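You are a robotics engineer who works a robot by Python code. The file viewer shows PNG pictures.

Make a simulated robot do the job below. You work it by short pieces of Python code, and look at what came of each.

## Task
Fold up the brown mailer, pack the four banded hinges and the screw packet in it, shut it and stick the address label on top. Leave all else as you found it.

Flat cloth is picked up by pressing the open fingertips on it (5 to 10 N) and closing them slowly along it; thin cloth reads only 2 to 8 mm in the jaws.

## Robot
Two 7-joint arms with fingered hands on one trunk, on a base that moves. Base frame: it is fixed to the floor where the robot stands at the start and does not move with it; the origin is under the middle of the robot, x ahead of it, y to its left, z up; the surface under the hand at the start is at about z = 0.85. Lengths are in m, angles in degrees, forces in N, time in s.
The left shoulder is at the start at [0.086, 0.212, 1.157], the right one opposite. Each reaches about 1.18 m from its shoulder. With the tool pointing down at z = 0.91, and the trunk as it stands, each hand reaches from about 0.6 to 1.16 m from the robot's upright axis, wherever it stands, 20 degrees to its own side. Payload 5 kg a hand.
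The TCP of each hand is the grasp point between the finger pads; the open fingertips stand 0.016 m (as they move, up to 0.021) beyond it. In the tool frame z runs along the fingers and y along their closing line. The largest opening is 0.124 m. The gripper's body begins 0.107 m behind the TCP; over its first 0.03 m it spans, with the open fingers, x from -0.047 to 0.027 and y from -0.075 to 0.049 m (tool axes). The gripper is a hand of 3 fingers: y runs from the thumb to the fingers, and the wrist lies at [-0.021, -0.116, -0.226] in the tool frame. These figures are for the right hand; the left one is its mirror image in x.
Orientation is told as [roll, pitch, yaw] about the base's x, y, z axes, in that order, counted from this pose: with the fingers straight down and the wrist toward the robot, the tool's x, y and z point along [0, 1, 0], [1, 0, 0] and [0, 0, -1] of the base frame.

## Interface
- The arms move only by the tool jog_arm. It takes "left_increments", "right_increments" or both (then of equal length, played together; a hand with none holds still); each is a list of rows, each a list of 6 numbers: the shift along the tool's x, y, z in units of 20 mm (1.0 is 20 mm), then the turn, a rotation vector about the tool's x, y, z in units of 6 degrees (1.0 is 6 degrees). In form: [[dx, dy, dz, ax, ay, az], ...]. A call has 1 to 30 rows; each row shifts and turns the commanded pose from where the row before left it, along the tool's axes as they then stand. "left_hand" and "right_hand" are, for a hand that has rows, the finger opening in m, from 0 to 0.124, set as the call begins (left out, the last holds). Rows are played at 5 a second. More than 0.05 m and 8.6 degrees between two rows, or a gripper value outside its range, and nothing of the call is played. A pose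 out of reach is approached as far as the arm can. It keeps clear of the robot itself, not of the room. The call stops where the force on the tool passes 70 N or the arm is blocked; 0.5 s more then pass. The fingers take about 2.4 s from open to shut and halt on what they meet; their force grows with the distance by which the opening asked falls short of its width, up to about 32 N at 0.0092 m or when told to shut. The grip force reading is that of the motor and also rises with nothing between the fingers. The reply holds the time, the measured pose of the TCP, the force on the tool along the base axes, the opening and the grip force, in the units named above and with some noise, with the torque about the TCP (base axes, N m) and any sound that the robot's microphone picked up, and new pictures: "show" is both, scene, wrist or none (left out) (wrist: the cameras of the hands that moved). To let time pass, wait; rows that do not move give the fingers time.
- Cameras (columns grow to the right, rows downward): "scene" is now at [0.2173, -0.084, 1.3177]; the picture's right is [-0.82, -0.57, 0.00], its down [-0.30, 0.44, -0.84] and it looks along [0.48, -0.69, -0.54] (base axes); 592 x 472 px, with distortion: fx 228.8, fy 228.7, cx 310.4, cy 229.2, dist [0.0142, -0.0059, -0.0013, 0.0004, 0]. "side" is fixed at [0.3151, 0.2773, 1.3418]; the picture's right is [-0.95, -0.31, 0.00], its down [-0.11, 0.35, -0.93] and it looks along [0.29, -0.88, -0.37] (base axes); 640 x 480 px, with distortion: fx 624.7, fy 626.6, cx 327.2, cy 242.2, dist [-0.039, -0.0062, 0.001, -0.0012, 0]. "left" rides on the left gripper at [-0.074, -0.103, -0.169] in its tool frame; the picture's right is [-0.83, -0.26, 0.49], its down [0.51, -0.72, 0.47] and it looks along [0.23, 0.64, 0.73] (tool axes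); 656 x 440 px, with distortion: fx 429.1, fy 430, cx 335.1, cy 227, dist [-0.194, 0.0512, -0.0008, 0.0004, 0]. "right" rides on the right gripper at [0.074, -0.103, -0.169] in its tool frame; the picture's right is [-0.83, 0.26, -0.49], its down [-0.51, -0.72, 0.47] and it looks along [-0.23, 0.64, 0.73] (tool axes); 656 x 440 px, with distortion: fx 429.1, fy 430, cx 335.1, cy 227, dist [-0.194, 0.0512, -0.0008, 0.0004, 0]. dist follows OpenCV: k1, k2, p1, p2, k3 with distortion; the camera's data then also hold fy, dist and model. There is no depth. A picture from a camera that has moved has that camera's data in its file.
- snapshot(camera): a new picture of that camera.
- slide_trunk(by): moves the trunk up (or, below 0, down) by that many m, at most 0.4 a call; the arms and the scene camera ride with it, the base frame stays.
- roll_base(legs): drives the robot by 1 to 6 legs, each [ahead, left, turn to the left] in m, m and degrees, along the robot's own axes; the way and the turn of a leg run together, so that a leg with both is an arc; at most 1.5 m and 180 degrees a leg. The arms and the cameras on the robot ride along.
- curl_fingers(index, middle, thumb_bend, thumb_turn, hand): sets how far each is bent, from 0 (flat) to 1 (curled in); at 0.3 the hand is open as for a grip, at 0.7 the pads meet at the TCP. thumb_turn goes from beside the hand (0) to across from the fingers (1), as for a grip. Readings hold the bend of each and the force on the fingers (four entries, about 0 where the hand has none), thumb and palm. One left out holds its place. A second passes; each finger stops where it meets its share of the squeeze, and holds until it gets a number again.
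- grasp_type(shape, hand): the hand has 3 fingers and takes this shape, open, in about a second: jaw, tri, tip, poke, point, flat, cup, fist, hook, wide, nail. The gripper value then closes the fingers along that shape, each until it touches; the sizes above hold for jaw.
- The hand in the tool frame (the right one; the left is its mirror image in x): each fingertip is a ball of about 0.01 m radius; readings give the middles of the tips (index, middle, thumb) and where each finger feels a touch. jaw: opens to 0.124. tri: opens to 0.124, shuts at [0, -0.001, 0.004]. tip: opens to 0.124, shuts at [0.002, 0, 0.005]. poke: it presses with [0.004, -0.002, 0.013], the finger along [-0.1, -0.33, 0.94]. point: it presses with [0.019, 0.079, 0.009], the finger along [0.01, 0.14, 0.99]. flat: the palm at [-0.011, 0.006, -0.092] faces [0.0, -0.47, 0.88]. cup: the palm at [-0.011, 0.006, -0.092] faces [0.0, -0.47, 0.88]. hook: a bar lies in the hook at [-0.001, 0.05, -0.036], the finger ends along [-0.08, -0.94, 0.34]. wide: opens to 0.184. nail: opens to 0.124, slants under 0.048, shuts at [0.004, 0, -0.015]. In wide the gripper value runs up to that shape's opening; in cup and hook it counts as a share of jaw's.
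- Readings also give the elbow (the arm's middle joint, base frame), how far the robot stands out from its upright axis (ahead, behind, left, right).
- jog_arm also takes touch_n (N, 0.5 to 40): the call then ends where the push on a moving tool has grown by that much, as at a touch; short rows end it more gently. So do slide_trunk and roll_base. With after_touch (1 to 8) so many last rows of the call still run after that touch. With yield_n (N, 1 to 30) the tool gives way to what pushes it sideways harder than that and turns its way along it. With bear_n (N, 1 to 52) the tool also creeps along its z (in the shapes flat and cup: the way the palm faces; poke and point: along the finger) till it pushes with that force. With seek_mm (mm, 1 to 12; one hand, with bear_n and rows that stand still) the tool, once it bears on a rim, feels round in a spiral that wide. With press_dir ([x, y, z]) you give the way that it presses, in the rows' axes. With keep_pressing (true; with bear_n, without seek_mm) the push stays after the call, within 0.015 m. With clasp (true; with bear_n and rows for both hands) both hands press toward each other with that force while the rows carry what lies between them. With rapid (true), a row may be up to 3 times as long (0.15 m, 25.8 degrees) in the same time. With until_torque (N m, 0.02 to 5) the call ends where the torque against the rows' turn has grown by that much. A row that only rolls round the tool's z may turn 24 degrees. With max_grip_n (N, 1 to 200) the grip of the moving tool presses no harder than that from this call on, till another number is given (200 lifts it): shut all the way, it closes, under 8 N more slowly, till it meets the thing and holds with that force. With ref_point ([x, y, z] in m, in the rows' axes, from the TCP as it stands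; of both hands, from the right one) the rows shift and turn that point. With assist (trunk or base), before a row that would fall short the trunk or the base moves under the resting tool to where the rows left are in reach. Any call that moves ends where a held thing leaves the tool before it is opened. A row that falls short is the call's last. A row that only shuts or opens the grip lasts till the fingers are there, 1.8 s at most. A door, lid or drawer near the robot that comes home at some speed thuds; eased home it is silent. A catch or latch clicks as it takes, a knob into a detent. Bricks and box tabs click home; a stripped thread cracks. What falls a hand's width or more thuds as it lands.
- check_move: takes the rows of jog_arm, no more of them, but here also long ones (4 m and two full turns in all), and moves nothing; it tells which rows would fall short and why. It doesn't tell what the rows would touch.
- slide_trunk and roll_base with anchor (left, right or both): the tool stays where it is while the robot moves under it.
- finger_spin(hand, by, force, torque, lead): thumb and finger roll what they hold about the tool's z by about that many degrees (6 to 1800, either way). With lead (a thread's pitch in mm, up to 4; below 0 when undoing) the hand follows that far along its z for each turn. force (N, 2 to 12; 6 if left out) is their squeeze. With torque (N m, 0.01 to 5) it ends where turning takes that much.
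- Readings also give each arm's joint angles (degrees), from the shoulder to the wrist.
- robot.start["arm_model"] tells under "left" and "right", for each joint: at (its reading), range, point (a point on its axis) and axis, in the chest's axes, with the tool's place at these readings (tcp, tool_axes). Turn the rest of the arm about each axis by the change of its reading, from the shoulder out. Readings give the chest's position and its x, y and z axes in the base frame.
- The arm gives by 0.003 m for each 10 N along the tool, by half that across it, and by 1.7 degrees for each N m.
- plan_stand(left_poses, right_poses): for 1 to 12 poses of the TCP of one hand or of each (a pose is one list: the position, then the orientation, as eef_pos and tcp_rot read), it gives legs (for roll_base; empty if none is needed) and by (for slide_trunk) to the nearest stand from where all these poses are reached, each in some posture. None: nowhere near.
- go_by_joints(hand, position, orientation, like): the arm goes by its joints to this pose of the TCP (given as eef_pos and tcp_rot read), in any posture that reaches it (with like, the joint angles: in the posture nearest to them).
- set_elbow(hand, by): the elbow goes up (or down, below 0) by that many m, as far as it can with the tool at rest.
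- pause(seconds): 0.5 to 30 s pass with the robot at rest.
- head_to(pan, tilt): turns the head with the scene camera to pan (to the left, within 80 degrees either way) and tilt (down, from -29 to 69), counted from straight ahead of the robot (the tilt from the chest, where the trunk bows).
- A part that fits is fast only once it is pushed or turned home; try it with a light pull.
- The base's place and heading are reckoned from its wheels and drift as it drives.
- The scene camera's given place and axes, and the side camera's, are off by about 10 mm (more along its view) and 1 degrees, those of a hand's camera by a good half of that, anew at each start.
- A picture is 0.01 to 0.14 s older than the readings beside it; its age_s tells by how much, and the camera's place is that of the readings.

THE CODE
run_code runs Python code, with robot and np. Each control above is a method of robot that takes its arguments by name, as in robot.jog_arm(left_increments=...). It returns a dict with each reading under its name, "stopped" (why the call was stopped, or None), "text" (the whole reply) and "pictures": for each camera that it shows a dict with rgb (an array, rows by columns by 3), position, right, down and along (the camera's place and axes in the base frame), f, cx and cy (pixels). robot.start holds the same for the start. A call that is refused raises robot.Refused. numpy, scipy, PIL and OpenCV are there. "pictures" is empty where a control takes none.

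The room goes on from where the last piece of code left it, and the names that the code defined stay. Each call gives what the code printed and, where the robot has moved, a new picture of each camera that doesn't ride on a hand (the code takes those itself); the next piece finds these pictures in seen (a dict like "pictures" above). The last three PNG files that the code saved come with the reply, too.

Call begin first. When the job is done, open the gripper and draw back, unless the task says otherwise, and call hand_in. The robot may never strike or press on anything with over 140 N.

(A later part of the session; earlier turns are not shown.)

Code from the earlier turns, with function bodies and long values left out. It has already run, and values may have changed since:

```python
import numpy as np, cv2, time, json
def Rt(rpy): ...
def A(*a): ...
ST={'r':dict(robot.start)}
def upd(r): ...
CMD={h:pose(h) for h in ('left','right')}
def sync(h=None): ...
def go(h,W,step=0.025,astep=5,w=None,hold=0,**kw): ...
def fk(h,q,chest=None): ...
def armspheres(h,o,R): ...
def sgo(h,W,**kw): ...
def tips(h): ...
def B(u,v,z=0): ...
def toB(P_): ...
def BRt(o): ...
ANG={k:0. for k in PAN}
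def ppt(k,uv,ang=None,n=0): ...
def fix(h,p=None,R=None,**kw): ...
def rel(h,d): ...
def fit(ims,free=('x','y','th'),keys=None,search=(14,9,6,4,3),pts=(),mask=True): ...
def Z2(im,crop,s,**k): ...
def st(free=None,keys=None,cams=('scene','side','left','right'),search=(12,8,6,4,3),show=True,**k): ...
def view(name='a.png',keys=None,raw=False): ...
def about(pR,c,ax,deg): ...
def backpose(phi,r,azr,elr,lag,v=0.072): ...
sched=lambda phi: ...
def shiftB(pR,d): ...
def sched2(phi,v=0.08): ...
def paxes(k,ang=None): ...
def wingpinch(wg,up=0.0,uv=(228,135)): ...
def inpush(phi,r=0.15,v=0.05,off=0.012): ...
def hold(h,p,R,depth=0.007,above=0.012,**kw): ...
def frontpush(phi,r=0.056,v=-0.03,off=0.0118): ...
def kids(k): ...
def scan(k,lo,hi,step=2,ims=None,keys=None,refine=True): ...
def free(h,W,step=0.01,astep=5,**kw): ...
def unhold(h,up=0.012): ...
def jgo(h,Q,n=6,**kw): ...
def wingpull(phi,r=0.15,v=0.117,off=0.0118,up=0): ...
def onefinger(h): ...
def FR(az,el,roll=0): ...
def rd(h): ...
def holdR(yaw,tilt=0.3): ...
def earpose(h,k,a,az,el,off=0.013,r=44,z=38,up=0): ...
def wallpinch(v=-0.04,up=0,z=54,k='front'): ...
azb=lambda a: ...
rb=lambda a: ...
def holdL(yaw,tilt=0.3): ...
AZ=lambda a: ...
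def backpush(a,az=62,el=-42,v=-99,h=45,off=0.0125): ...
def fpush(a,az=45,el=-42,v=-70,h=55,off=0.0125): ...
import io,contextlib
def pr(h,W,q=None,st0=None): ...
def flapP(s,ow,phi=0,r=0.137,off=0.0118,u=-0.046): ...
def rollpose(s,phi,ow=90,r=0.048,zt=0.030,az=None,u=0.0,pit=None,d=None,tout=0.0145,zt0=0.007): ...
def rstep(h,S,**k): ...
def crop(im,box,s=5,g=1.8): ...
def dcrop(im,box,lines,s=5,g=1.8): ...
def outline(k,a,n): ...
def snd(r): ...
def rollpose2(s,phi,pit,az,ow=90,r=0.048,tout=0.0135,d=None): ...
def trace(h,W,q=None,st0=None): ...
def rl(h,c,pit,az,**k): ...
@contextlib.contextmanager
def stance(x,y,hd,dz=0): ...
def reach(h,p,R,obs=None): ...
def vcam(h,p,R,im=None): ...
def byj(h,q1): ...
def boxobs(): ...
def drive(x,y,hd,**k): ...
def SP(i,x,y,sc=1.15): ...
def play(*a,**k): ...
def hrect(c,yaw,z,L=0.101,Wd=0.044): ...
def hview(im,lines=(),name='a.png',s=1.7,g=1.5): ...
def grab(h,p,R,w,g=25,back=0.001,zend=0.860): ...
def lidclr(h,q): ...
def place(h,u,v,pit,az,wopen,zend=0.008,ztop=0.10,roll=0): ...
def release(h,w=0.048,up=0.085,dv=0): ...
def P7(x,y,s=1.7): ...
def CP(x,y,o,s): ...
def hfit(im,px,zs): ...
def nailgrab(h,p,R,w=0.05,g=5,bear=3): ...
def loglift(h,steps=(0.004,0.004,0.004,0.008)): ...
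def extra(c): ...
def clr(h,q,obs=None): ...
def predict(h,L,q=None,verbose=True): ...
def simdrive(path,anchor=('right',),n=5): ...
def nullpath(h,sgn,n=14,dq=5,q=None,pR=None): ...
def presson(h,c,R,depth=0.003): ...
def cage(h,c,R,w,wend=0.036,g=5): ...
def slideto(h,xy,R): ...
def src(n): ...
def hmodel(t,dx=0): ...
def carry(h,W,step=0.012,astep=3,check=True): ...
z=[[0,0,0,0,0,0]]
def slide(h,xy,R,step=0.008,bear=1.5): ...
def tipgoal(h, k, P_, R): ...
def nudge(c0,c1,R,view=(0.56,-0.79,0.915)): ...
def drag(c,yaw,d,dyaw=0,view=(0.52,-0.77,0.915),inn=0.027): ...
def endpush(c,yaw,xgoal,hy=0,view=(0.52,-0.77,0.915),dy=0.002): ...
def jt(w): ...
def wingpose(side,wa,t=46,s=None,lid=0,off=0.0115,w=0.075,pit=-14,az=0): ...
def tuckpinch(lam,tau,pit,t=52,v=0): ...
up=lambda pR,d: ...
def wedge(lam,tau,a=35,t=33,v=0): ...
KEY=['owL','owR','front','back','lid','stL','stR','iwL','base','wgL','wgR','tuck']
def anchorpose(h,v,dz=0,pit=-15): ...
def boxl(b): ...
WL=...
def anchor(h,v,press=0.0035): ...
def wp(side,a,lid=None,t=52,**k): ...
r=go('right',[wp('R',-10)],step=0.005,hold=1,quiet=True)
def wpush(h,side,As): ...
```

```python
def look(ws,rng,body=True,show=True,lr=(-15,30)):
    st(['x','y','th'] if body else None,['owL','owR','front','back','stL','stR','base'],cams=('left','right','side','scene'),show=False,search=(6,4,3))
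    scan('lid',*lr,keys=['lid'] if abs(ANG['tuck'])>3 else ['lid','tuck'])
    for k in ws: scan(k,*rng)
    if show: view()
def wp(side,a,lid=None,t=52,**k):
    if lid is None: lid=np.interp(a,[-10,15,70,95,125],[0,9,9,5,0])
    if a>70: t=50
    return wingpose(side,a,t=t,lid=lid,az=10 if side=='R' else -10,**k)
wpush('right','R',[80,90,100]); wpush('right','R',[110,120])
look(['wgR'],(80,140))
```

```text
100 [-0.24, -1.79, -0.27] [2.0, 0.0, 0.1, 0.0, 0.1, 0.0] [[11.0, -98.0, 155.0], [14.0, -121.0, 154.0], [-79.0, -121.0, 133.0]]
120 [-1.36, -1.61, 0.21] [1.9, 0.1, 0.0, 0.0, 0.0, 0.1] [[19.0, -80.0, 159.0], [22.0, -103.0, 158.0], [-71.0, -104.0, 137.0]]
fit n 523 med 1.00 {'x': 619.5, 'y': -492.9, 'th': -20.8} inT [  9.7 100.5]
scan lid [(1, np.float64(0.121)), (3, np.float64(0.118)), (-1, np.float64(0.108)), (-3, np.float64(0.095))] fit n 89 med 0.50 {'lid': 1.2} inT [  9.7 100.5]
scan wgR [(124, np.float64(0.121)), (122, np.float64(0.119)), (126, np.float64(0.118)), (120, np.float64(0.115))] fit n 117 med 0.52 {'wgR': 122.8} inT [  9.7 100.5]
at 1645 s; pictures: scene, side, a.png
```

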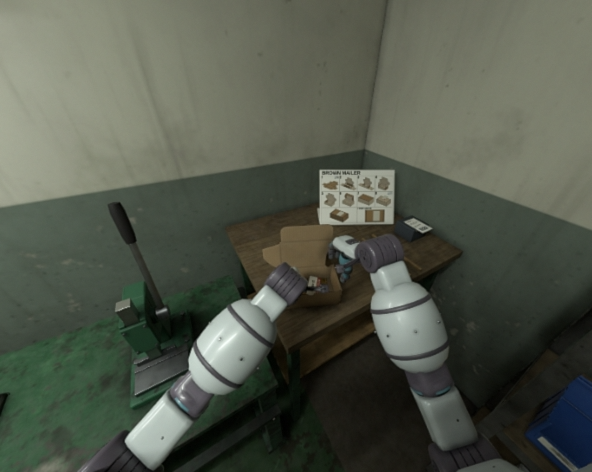

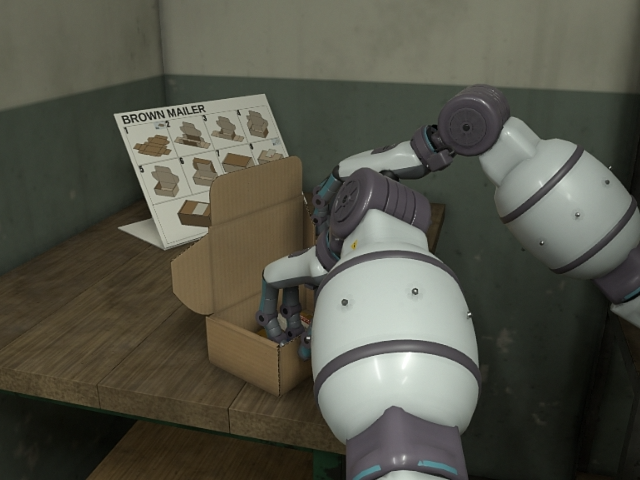

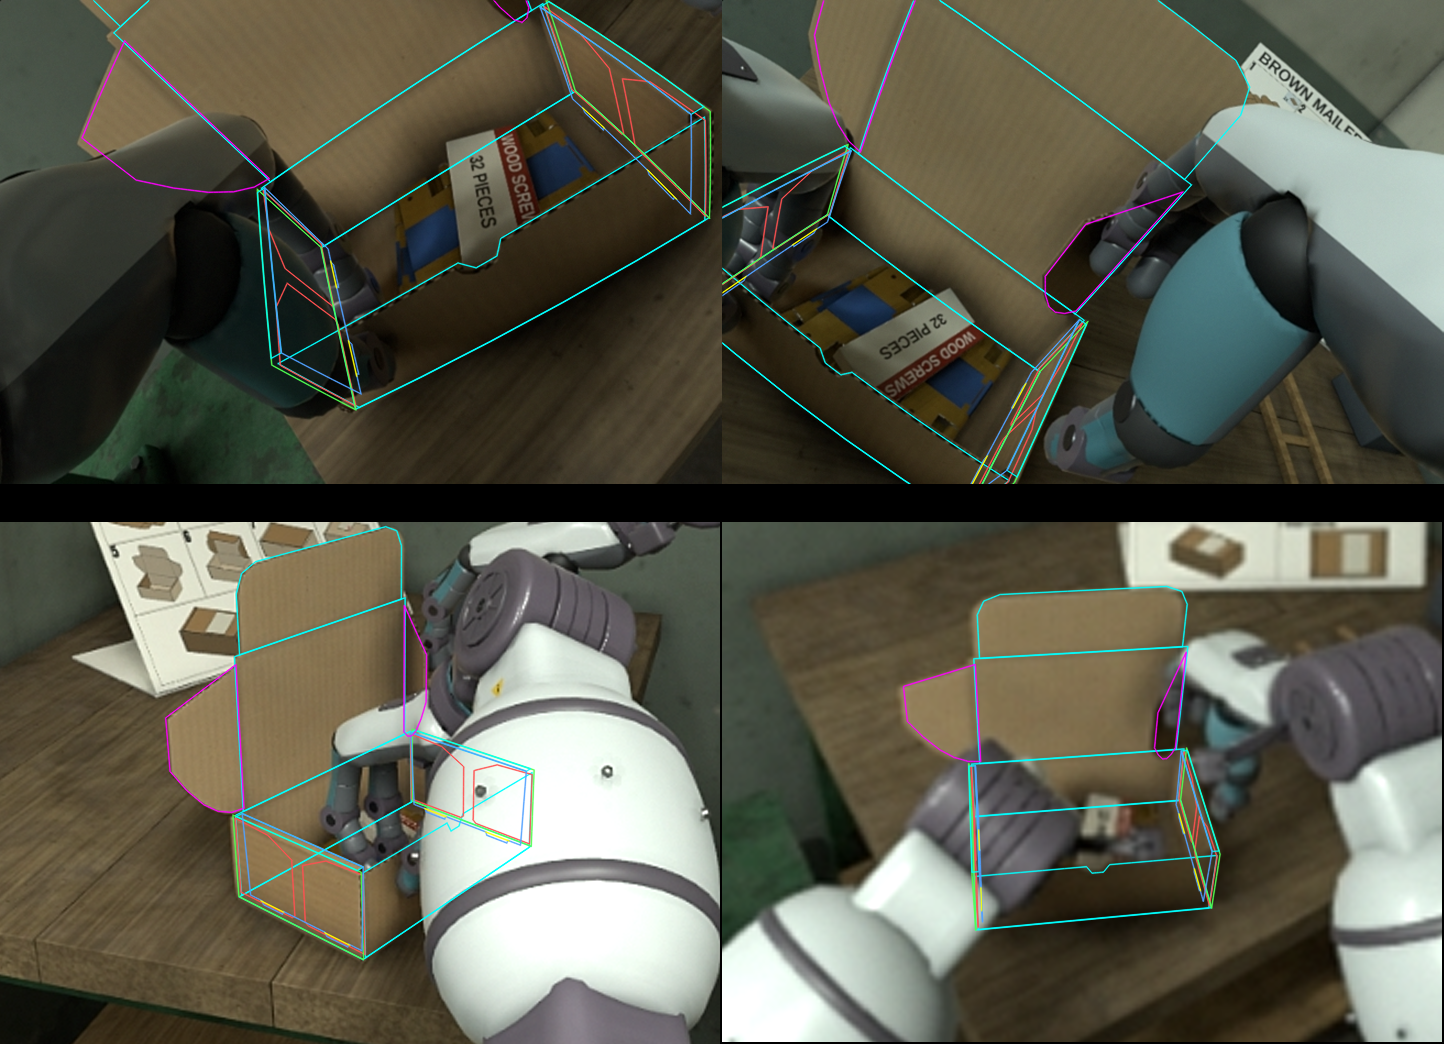

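```python
wpush('right','R',[105,90,75]); r=go('right',[shiftB(CMD['right'],(0.0,-0.025,0))],step=0.006,quiet=True); upd(robot.pause(seconds=2))
look(['wgR'],(60,110))
```

```text
75 [0.05, -0.39, 0.45] [0.0, 0.0, 0.0, 0.0, 0.1, 0.0] [[12.0, -117.0, 143.0], [16.0, -141.0, 143.0], [-77.0, -142.0, 121.0]]
fit n 547 med 0.99 {'x': 619.6, 'y': -492.4, 'th': -20.7} inT [  9.8 100.9]
scan lid [(3, np.float64(0.12)), (1, np.float64(0.12)), (5, np.float64(0.105)), (-1, np.float64(0.096))] fit n 87 med 0.45 {'lid': 1.9} inT [  9.8 100.9]
scan wgR [(88, np.float64(0.121)), (86, np.float64(0.121)), (90, np.float64(0.118)), (84, np.float64(0.118))] fit n 126 med 0.50 {'wgR': 88.0} inT [  9.8 100.9]
at 1653 s; pictures: scene, side, a.png
```

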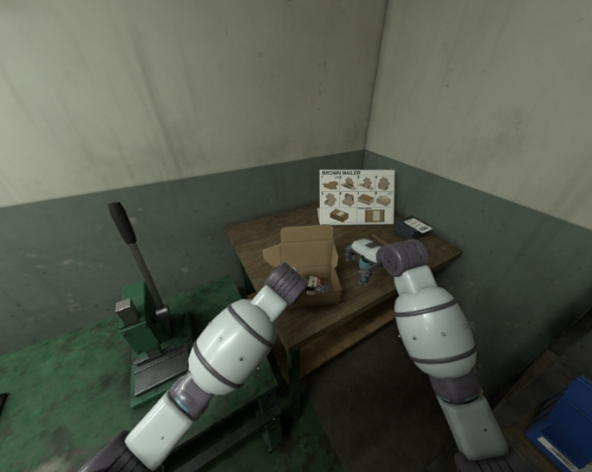

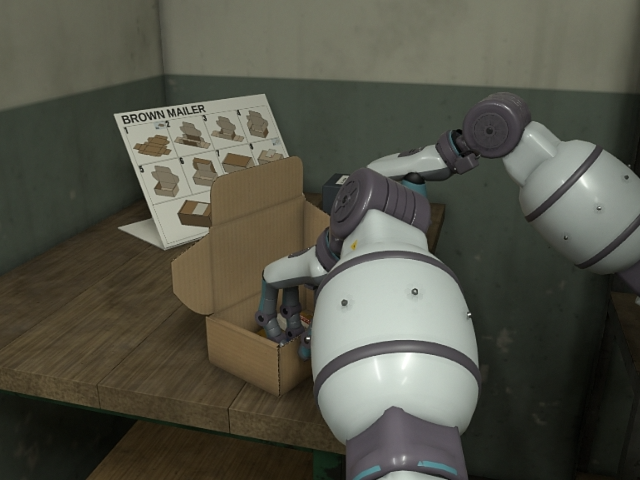

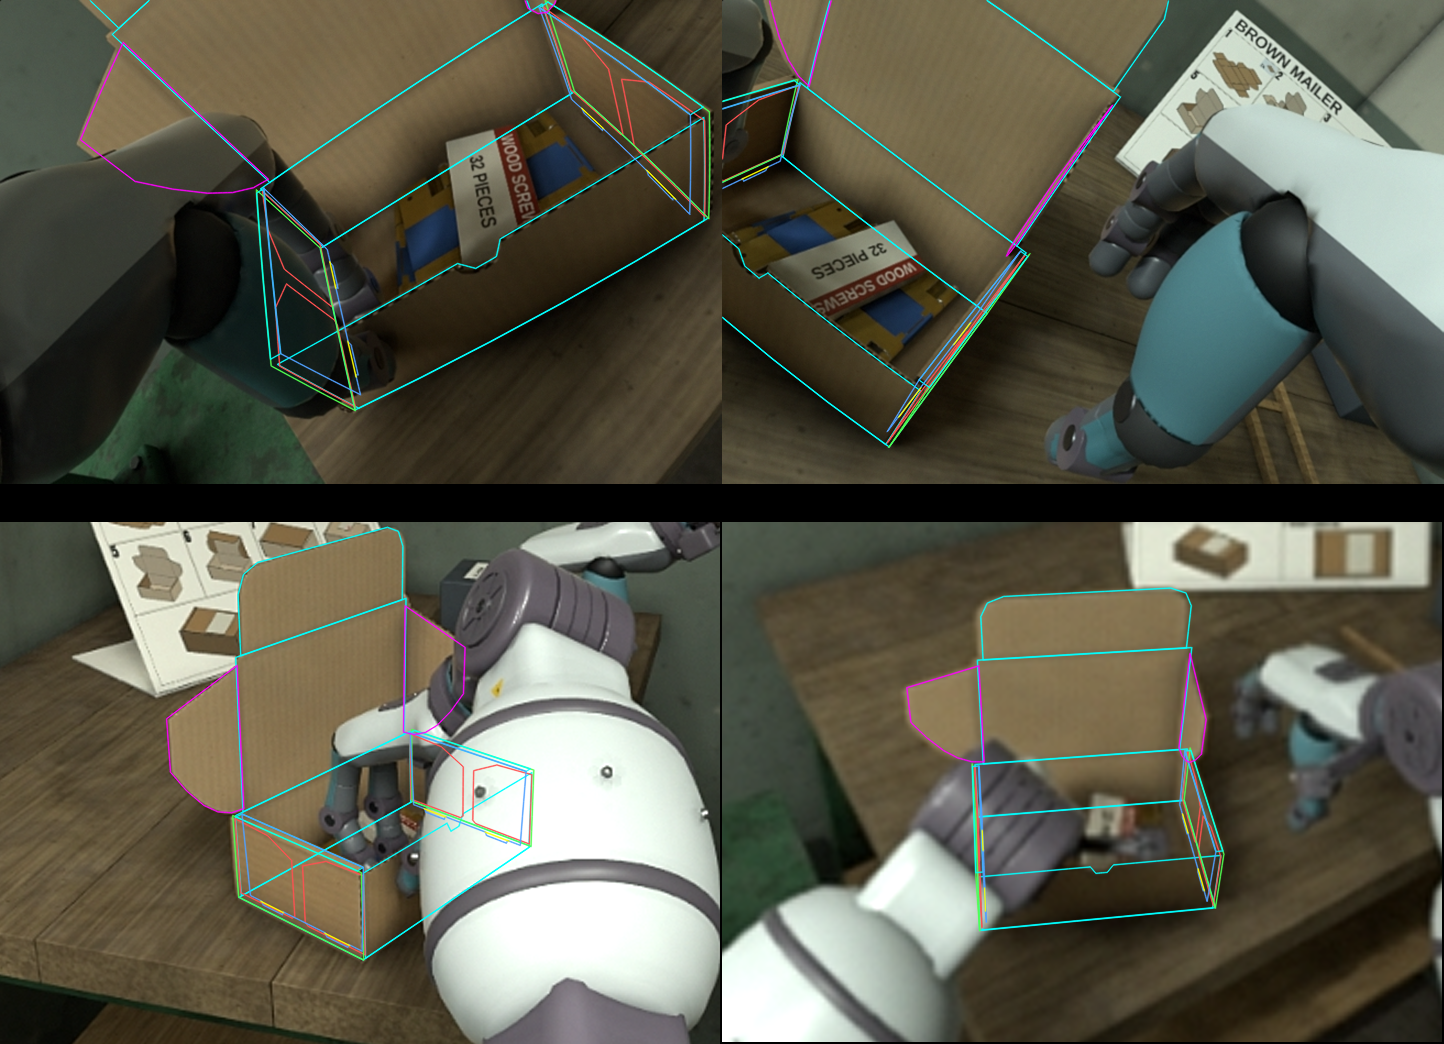

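```python
def unanchor(h,upz=0.06):
    sync(h); r=upd(robot.jog_arm(**{h+'_increments':z*5,h+'_hand':0.03})); sync(h)
    r=free(h,[rel(h,(0,0,0.02)),rel(h,(0,0,upz))],step=0.008); return r
def wingpose(side,wa,t=46,s=None,lid=0,off=0.0115,w=0.075,pit=-14,az=0):
    if s is None: s=np.interp(wa,[0,50,100],[66,70,86])
    k='wg'+side; sg=1 if side=='L' else -1
    P_=ppt(k,(139.4+s,sg*(96+t)),dict(ANG,lid=lid,**{k:wa}),-off)[0]; R=BRt((0,pit,az))
    return (P_-R@(jt(w)[0]*A(-sg,1,1)),R)
def wp(side,a,lid=None,t=52,**k):
    if lid is None: lid=np.interp(a,[-10,15,70,95,125],[1,9,9,5,1])
    if a>70: t=50
    return wingpose(side,a,t=t,lid=lid,az=10 if side=='R' else -20,**k)
def gap(ql,qr):
    oL,RL,_=fk('left',ql); oR,RR,_=fk('right',qr)
    return min((round(float(np.linalg.norm(c1-c2)-r1-r2),3),n1,n2) for c1,r1,n1 in armspheres('left',oL,RL) for c2,r2,n2 in armspheres('right',oR,RR))
unanchor('left'); sync('right')
WL=[(B(-0.06,0.13,0.21),BRt((0,-14,-15))),up(wp('L',-14),0.085)]
ql=trace('left',WL+[wp('L',-14),wp('L',60),wp('L',120)])
WR=[(B(-0.085,-0.14,0.135),BRt((0,-10,5))),anchorpose('right',-0.045,0.06,-4)]
qr=trace('right',WR+[anchorpose('right',-0.045,0,-4)]); print(gap(ql,qr))
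r=sgo('left',WL,step=0.015,w=0.075,hold=1,quiet=True); print(snd(r))
r=go('right',WR,step=0.012,w=0.03,hold=1,quiet=True); print(snd(r))
upd(robot.pause(seconds=0.5)); look(['wgR'],(70,100))
```

```text
[-60.0, 130.0, 210.0] (0.167, 'fore', 'ram') 0.0 [45.0, 22.0, -41.0, 118.0, 17.0, -83.0, 32.0] [0.37, 0.12, 1.02]
   [50.0, 167.0, 217.0] (0.109, 'fore', 'ram') 0.0 [52.0, 22.0, -38.0, 101.0, 29.0, -72.0, 21.0] [0.41, 0.11, 1.06]
   [50.0, 167.0, 132.0] (0.095, 'fore', 'ram') 0.0 [47.0, 22.0, -40.0, 98.0, 25.0, -64.0, 20.0] [0.38, 0.12, 1.03]
   [-23.0, 155.0, 132.0] (0.101, 'fore', 'ram') 0.0 [41.0, 24.0, -40.0, 109.0, 21.0, -69.0, 24.0] [0.35, 0.15, 1.01]
   [-24.0, 104.0, 151.0] (0.138, 'fore', 'ram') 0.0 [43.0, 19.0, -42.0, 109.0, 18.0, -73.0, 27.0] [0.36, 0.11, 1.01]
   [-85.0, -140.0, 135.0] (0.222, 'cam', 'box') 0.0 [17.0, 19.0, 2.0, 124.0, 17.0, -84.0, 9.0] [-0.02, -0.53, 0.93]
   [-68.0, -45.0, 118.0] (0.2, 'fore', 'box') 0.0 [24.0, 12.0, -9.0, 119.0, 4.0, -92.0, 16.0] [0.05, -0.48, 0.93]
   [-68.0, -45.0, 58.0] (0.161, 'cam', 'box') 0.0 [19.0, 12.0, -9.0, 115.0, 2.0, -84.0, 17.0] [0.02, -0.47, 0.92]
(0.045, 'cam', 'cam')
  pred left clear (0.109, 'fore', 'ram') ikerr 0.0000 q [ 52.  22. -38. 101.  29. -72.  21.] elb [0.41 0.11 1.06]
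['stops so far: 2']
['stops so far: 2']
fit n 511 med 0.83 {'x': 621.1, 'y': -489.5, 'th': -20.8} inT [ 11.4 103.9]
scan lid [(3, np.float64(0.098)), (5, np.float64(0.082)), (1, np.float64(0.077)), (-1, np.float64(0.067))] fit n 89 med 0.52 {'lid': 2.7} inT [ 11.4 103.9]
scan wgR [(78, np.float64(0.108)), (74, np.float64(0.108)), (70, np.float64(0.108)), (76, np.float64(0.108))] fit n 107 med 1.00 {'wgR': 74.2} inT [ 11.4 103.9]
at 1666 s; pictures: scene, side, a.png
```

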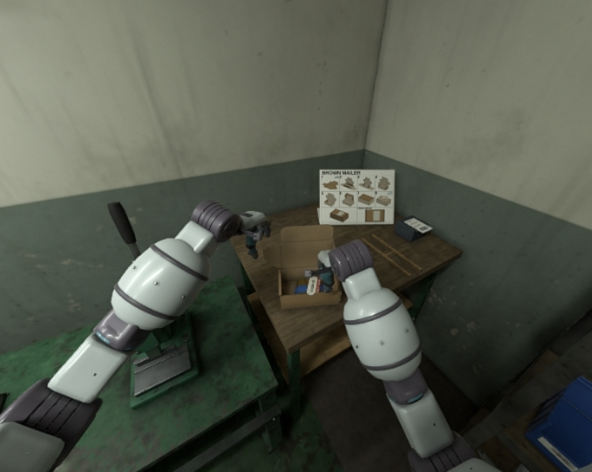

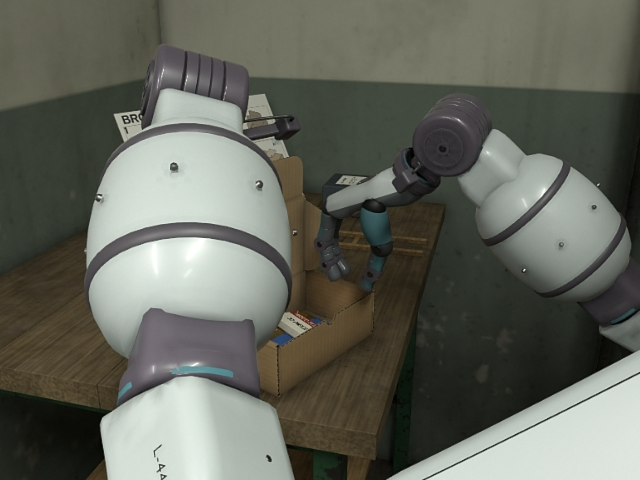

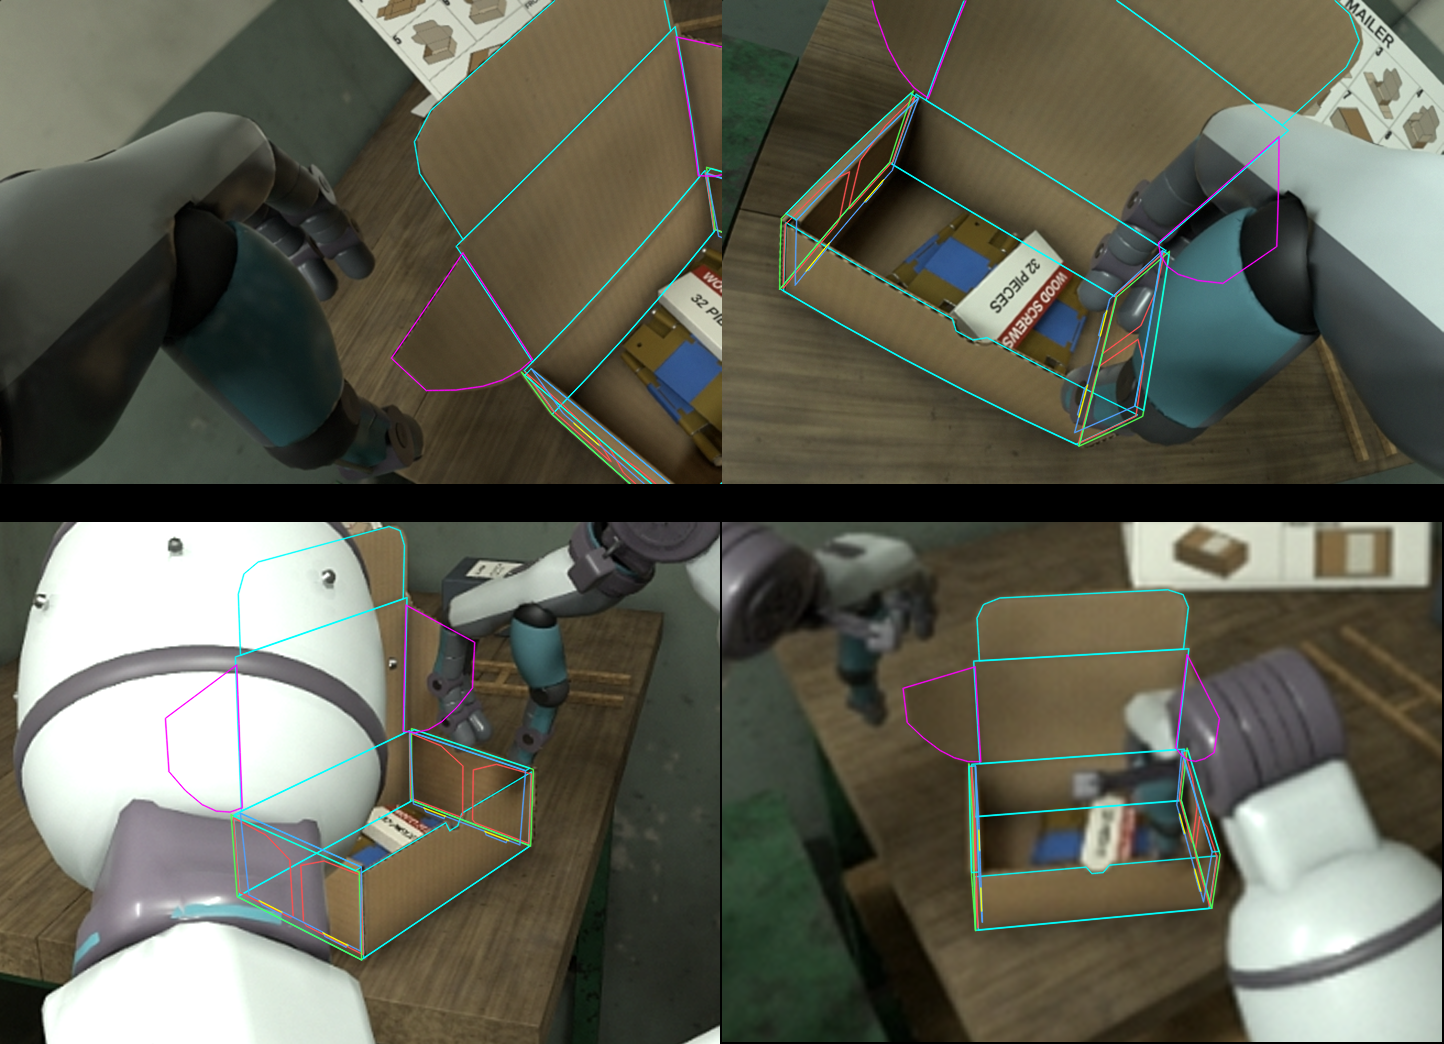

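```python
ANG['wgR']=87
ok=anchor('right',-0.045,press=0.006)
if ok:
    fix('left',*up(wp('L',-14),0.085))
    with contextlib.redirect_stdout(io.StringIO()): r=go('left',[wp('L',-14)],step=0.005,touch_n=2,quiet=True)
    print(r['stopped'],(toB(tips('left'))*1000).round().tolist())
    if not r['stopped']:
        wpush('left','L',[0,15,30]); wpush('left','L',[45,60,70])
look(['wgL'],(0,100))
```

```text
None [[-43.0, -38.0, 53.0], [-44.0, -62.0, 53.0], [-95.0, -46.0, 51.0]]
0.0009 [13.1, 5.0, 0.0, 0.0, 17.9, 0.0] [0.8, 1.2, -0.3]
[0.77, -0.75, 10.88] [15.6, 6.9, 0.0, 0.0, 21.6, 0.0] [[-58.0, -39.0, 52.0], [-59.0, -61.0, 50.0], [-77.0, -46.0, 51.0]]
None [[91.0, 141.0, 137.0], [100.0, 163.0, 138.0], [7.0, 180.0, 114.0]]
30 [1.83, -0.72, -0.42] [1.7, 0.1, 0.0, 0.0, 0.1, 0.0] [[42.0, 145.0, 136.0], [50.0, 167.0, 137.0], [-43.0, 185.0, 115.0]]
70 [2.61, 0.94, -1.22] [2.4, 0.0, 0.0, 0.1, 0.0, 0.0] [[13.0, 124.0, 139.0], [20.0, 146.0, 139.0], [-72.0, 163.0, 118.0]]
fit n 449 med 0.78 {'x': 620.8, 'y': -489.1, 'th': -19.9} inT [ 11.1 104.2]
scan lid [(13, np.float64(0.091)), (11, np.float64(0.09)), (15, np.float64(0.09)), (7, np.float64(0.089))] fit n 72 med 0.40 {'lid': 12.0} inT [ 11.1 104.2]
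scan wgL [(82, np.float64(0.097)), (80, np.float64(0.096)), (66, np.float64(0.093)), (68, np.float64(0.093))] fit n 98 med 1.00 {'wgL': 81.8} inT [ 11.1 104.2]
at 1689 s; pictures: scene, side, a.png
```

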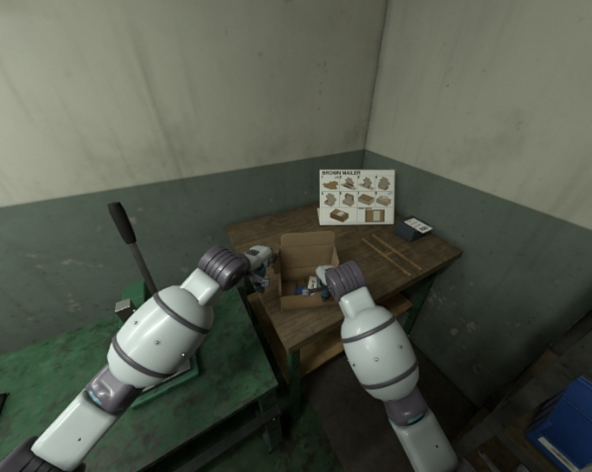

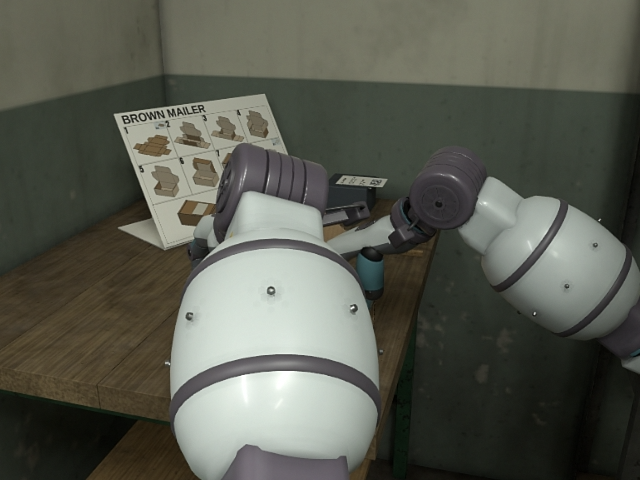

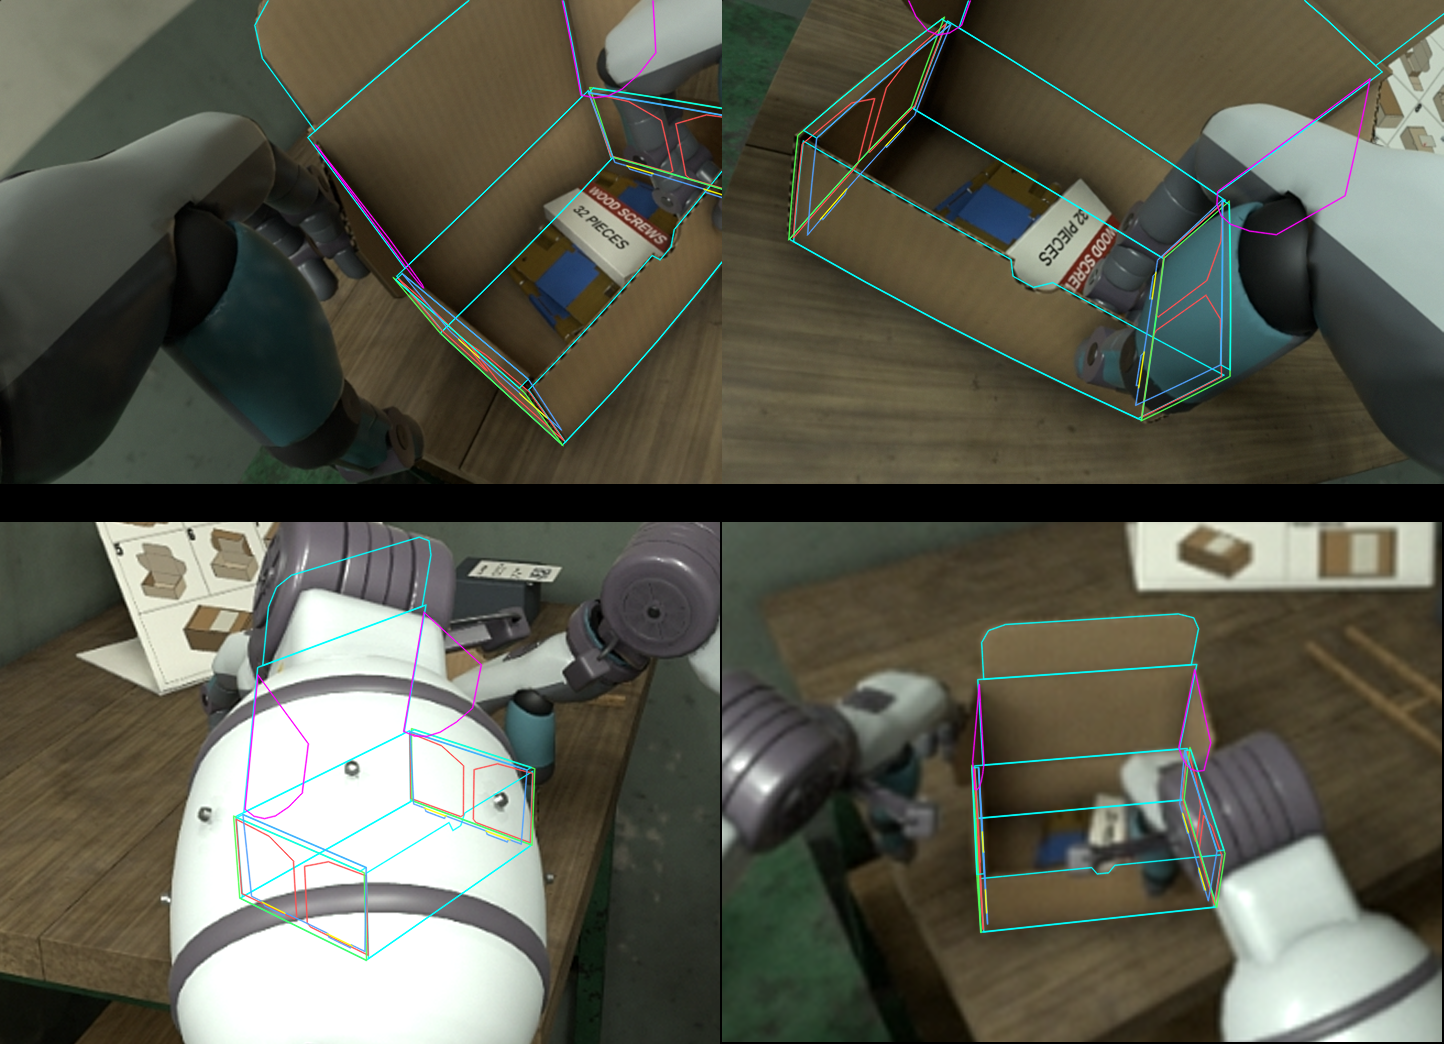

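```python
def look(ws,rng,body=True,show=True,lr=(-15,30),cams=('left','right','scene')):
    st(['x','y','th'] if body else None,['owL','owR','front','back','stL','stR','base'],cams=cams,show=False,search=(6,4,3))
    scan('lid',*lr,keys=['lid'] if abs(ANG['tuck'])>3 else ['lid','tuck'])
    for k in ws: scan(k,*rng)
    if show: view()
wpush('left','L',[80,90,100]); r=wpush('left','L',[110,118]); print(snd(r))
look(['wgL'],(100,140))
```

```text
100 [0.98, 1.97, 0.19] [1.8, 0.1, 0.0, 0.0, 0.0, 0.0] [[10.0, 96.0, 152.0], [18.0, 118.0, 153.0], [-74.0, 136.0, 132.0]]
118 [0.42, 2.13, -0.09] [1.6, 0.1, 0.1, 0.0, 0.0, 0.0] [[14.0, 81.0, 154.0], [22.0, 103.0, 155.0], [-71.0, 121.0, 133.0]]
['stops so far: 2']
fit n 362 med 0.95 {'x': 620.7, 'y': -488.2, 'th': -20.3} inT [ 11.1 105.1]
scan lid [(3, np.float64(0.115)), (5, np.float64(0.114)), (1, np.float64(0.113)), (-1, np.float64(0.112))] fit n 49 med 0.22 {'lid': 1.3} inT [ 11.1 105.1]
scan wgL [(124, np.float64(0.125)), (126, np.float64(0.123)), (122, np.float64(0.122)), (128, np.float64(0.118))] fit n 81 med 0.62 {'wgL': 124.7} inT [ 11.1 105.1]
at 1694 s; pictures: scene, side, a.png
```

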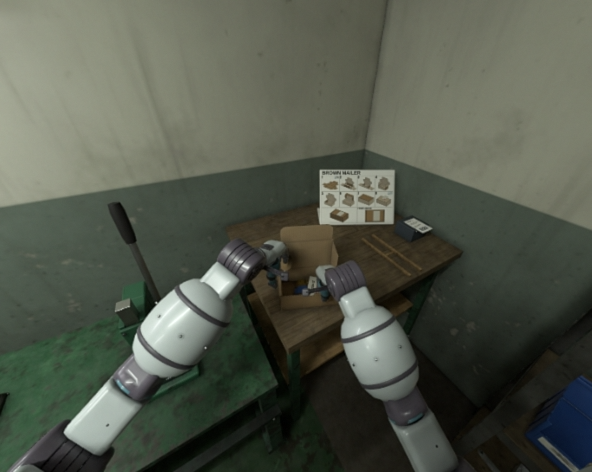

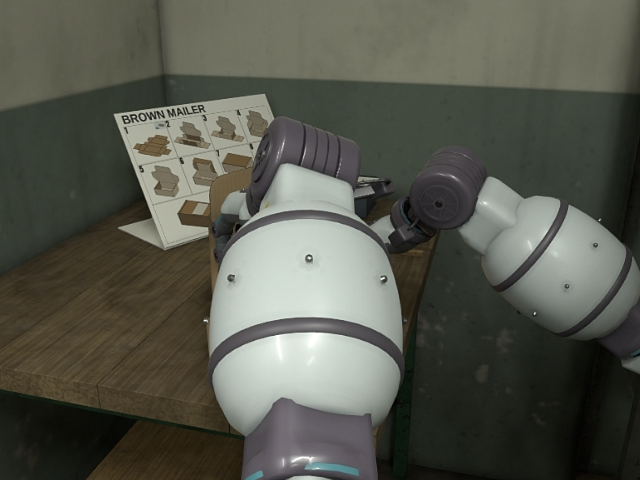

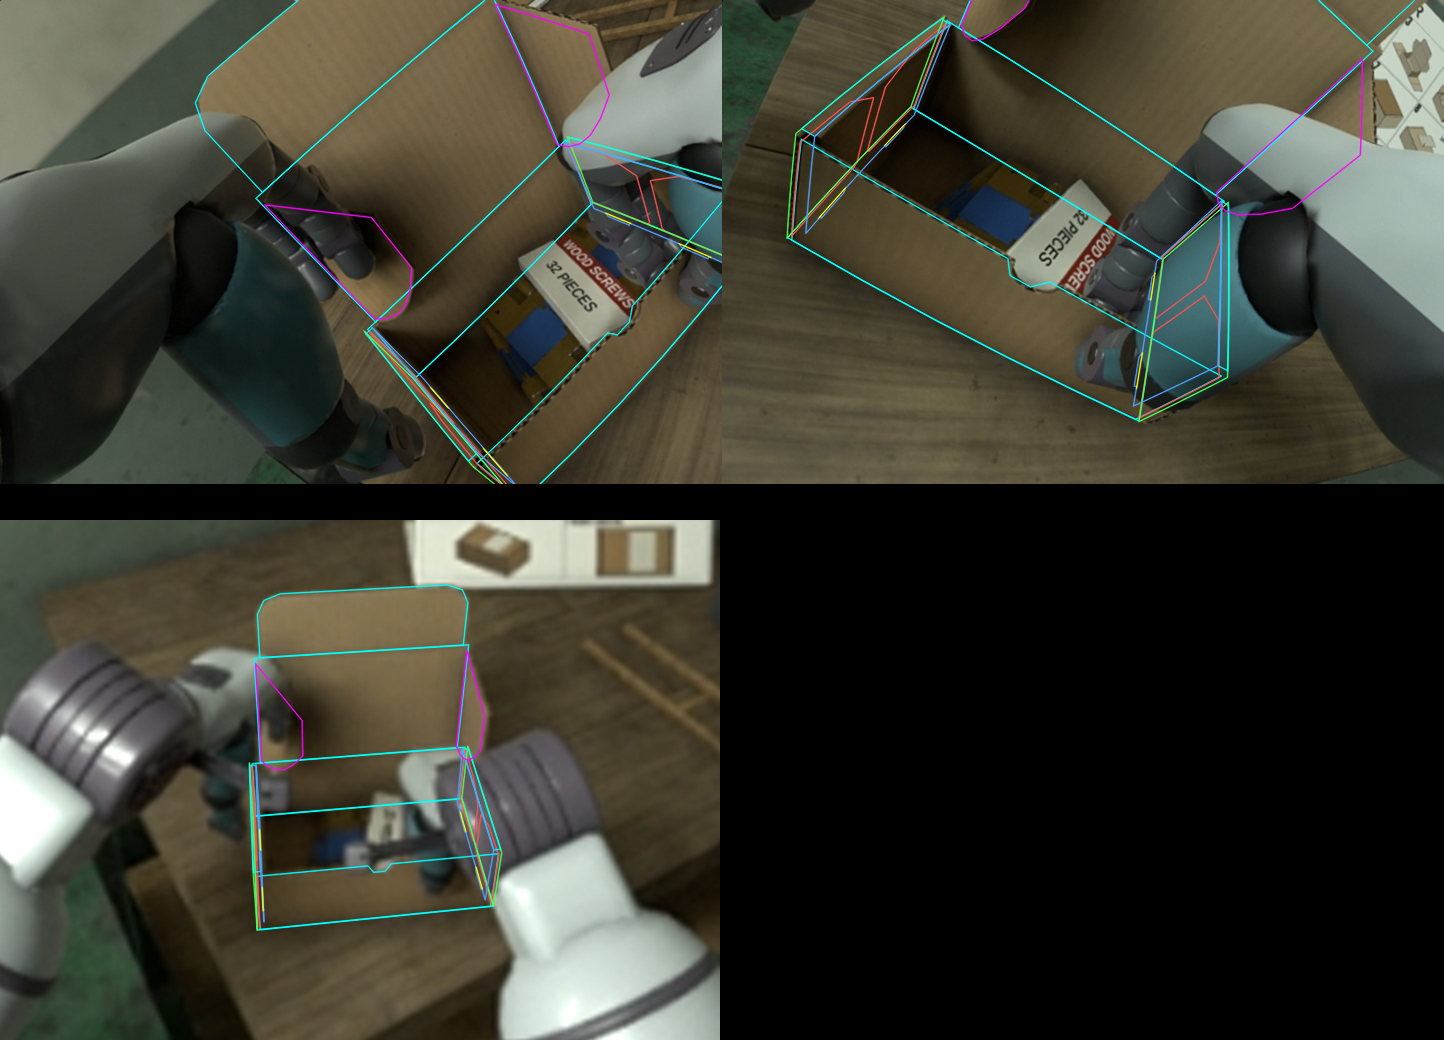

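```python
wpush('left','L',[105,90,72]); r=go('left',[shiftB(CMD['left'],(0.0,0.03,0))],step=0.006,quiet=True)
unanchor('right',0.07)
r=sgo('left',[(B(-0.13,0.20,0.17),BRt((0,-14,-20)))],step=0.015,hold=1,quiet=True)
r=go('right',[(B(-0.10,-0.06,0.16),BRt((0,-10,0))),(B(-0.10,-0.12,0.20),BRt((0,-14,5)))],step=0.015,hold=1,quiet=True); upd(robot.pause(seconds=1))
ANG['wgL']=87
look(['wgL','wgR'],(70,100))
```

```text
72 [0.27, 0.37, -0.11] [0.0, 0.0, 0.0, 0.0, 0.1, 0.0] [[13.0, 119.0, 140.0], [21.0, 141.0, 141.0], [-71.0, 159.0, 119.0]]
  pred left clear (0.121, 'fore', 'ram') ikerr 0.0000 q [ 34.  34. -36. 127.  23. -75.  29.] elb [0.31 0.24 1.01]
fit n 485 med 1.00 {'x': 619.8, 'y': -490.1, 'th': -20.3} inT [ 10.1 103.3]
scan lid [(3, np.float64(0.128)), (1, np.float64(0.127)), (-1, np.float64(0.126)), (-3, np.float64(0.12))] fit n 72 med 0.50 {'lid': 1.1} inT [ 10.1 103.3]
scan wgL [(84, np.float64(0.137)), (86, np.float64(0.135)), (82, np.float64(0.131)), (78, np.float64(0.129))] fit n 129 med 0.50 {'wgL': 84.8} inT [ 10.1 103.3]
scan wgR [(82, np.float64(0.126)), (80, np.float64(0.126)), (84, np.float64(0.126)), (86, np.float64(0.126))] fit n 107 med 0.48 {'wgR': 83.1} inT [ 10.1 103.3]
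at 1712 s; pictures: scene, side, a.png
```

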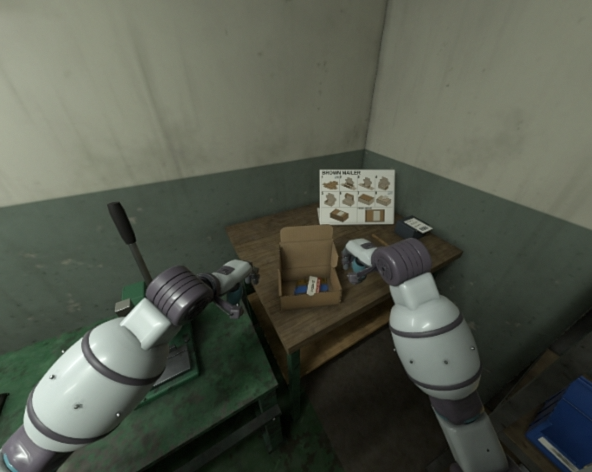

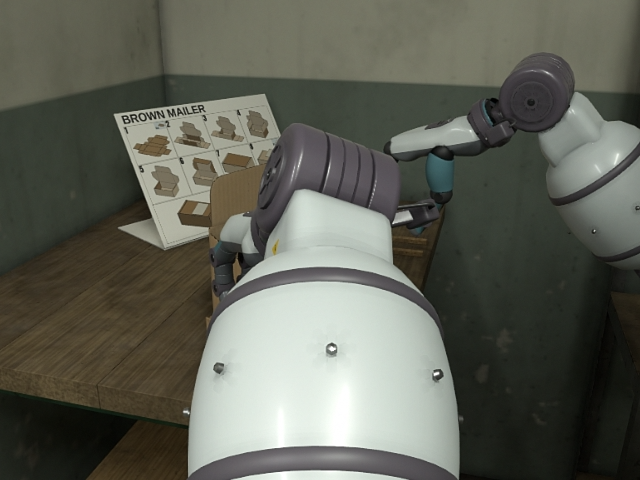

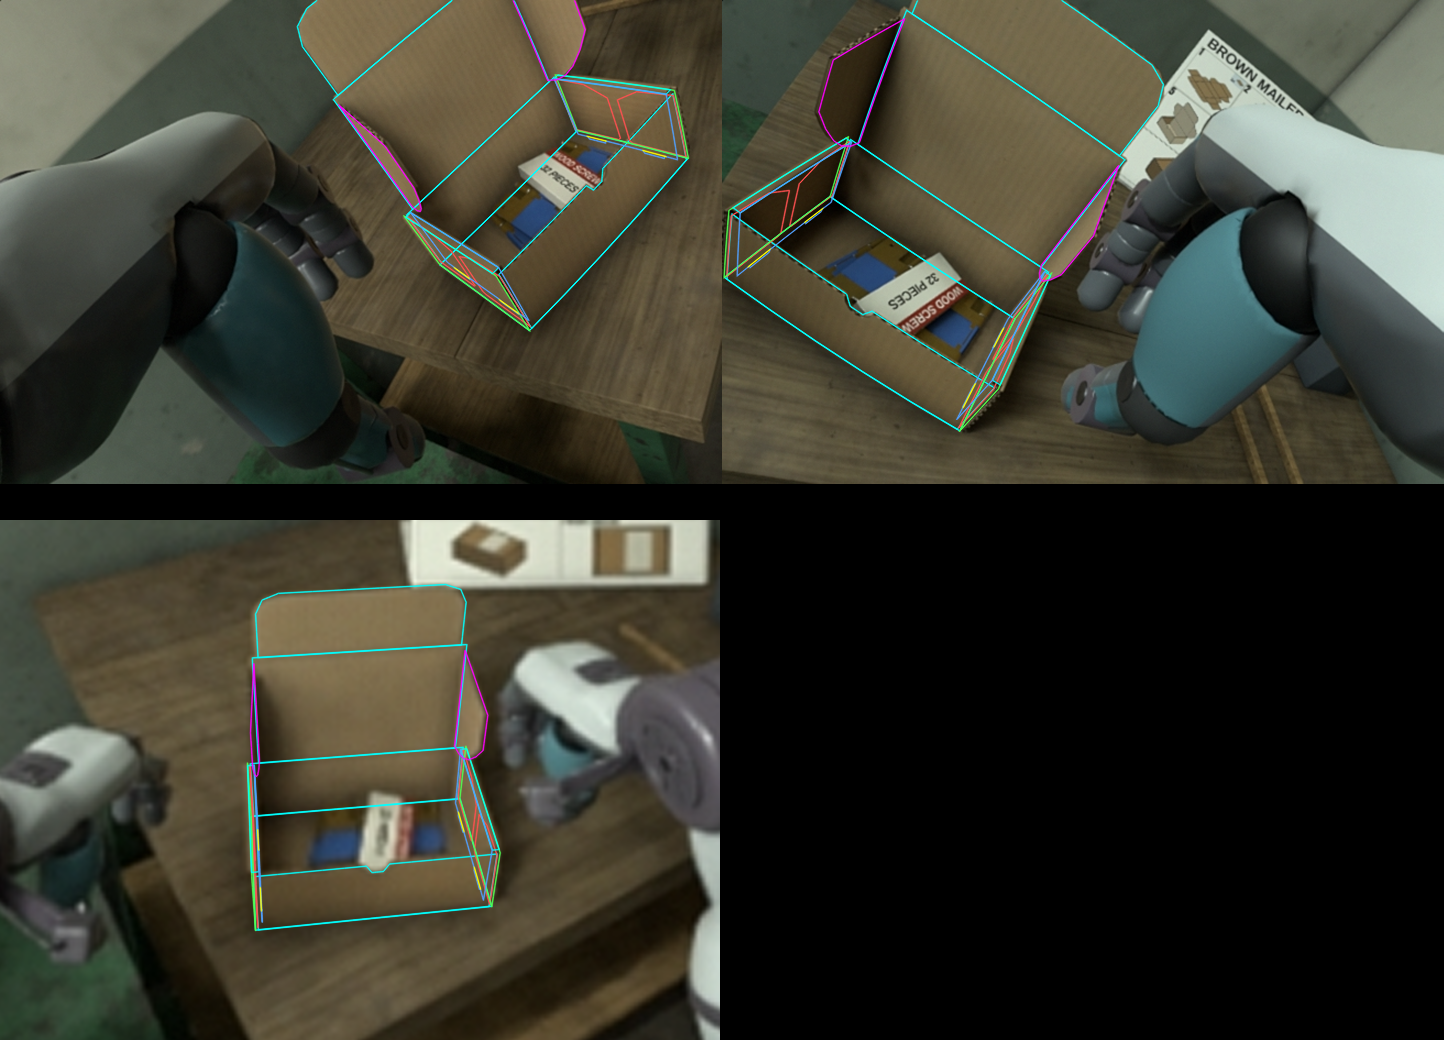

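```python
fit([IM['right']],['x','y','th'],['owL','owR','front','back','lid','stL','stR','iwL','base','tuck'],search=(6,4,3))
fit([IM['right'],IM['left']],['lid','tuck'],['lid','tuck'],search=(6,4,3))
l0,t0=ANG['lid'],ANG['tuck']
W=[(B(-0.06,-0.06,0.30),BRt((0,-14,0))),up(tuckpinch(l0,t0,-8),0.05)]
qr=trace('right',W+[tuckpinch(l0,t0,-8),tuckpinch(0,40,-38),tuckpinch(0,85,-62)]); print(gap(A(ST['r']['left_joint angles']),qr))
r=go('right',W,step=0.015,w=0.035,hold=1,quiet=True); fix('right',*W[-1]); print(snd(r))
with contextlib.redirect_stdout(io.StringIO()): r=go('right',[tuckpinch(l0,t0,-8)],step=0.004,touch_n=2,hold=1,quiet=True)
print(r['stopped'],(toB(tips('right'))*1000).round().tolist())
st(None,cams=('left','right','scene'))
```

```text
fit n 209 med 0.94 {'x': 618.6, 'y': -491.8, 'th': -19.7} inT [  8.9 101.7]
fit n 31 med 0.03 {'lid': 0.3, 'tuck': -1.2} inT [  8.9 101.7]
   [-60.0, -60.0, 300.0] (0.244, 'upper', 'shelf') 0.0 [36.0, 16.0, -8.0, 128.0, 9.0, -103.0, 17.0] [0.13, -0.54, 0.98]
   [69.0, -0.0, 307.0] (0.174, 'fore', 'lid') 0.0 [51.0, 10.0, -14.0, 104.0, 6.0, -99.0, 18.0] [0.24, -0.52, 1.04]
   [69.0, -0.0, 257.0] (0.164, 'cam', 'lid') 0.0 [46.0, 10.0, -14.0, 104.0, 6.0, -95.0, 18.0] [0.21, -0.51, 1.02]
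   [33.0, -0.0, 244.0] (0.168, 'cam', 'lid') 0.0 [27.0, 13.0, -16.0, 119.0, -10.0, -63.0, 25.0] [0.07, -0.5, 0.94]
   [13.0, 0.0, 208.0] (0.145, 'cam', 'box') 0.0001 [11.0, 5.0, -10.0, 115.0, -37.0, -23.0, 38.0] [-0.02, -0.4, 0.9]
(0.141, 'cam', 'cam')
['stops so far: 2']
None [[93.0, 10.0, 257.0], [94.0, -15.0, 256.0], [39.0, -1.0, 251.0]]
at 1720 s; pictures: scene, side, a.png
```

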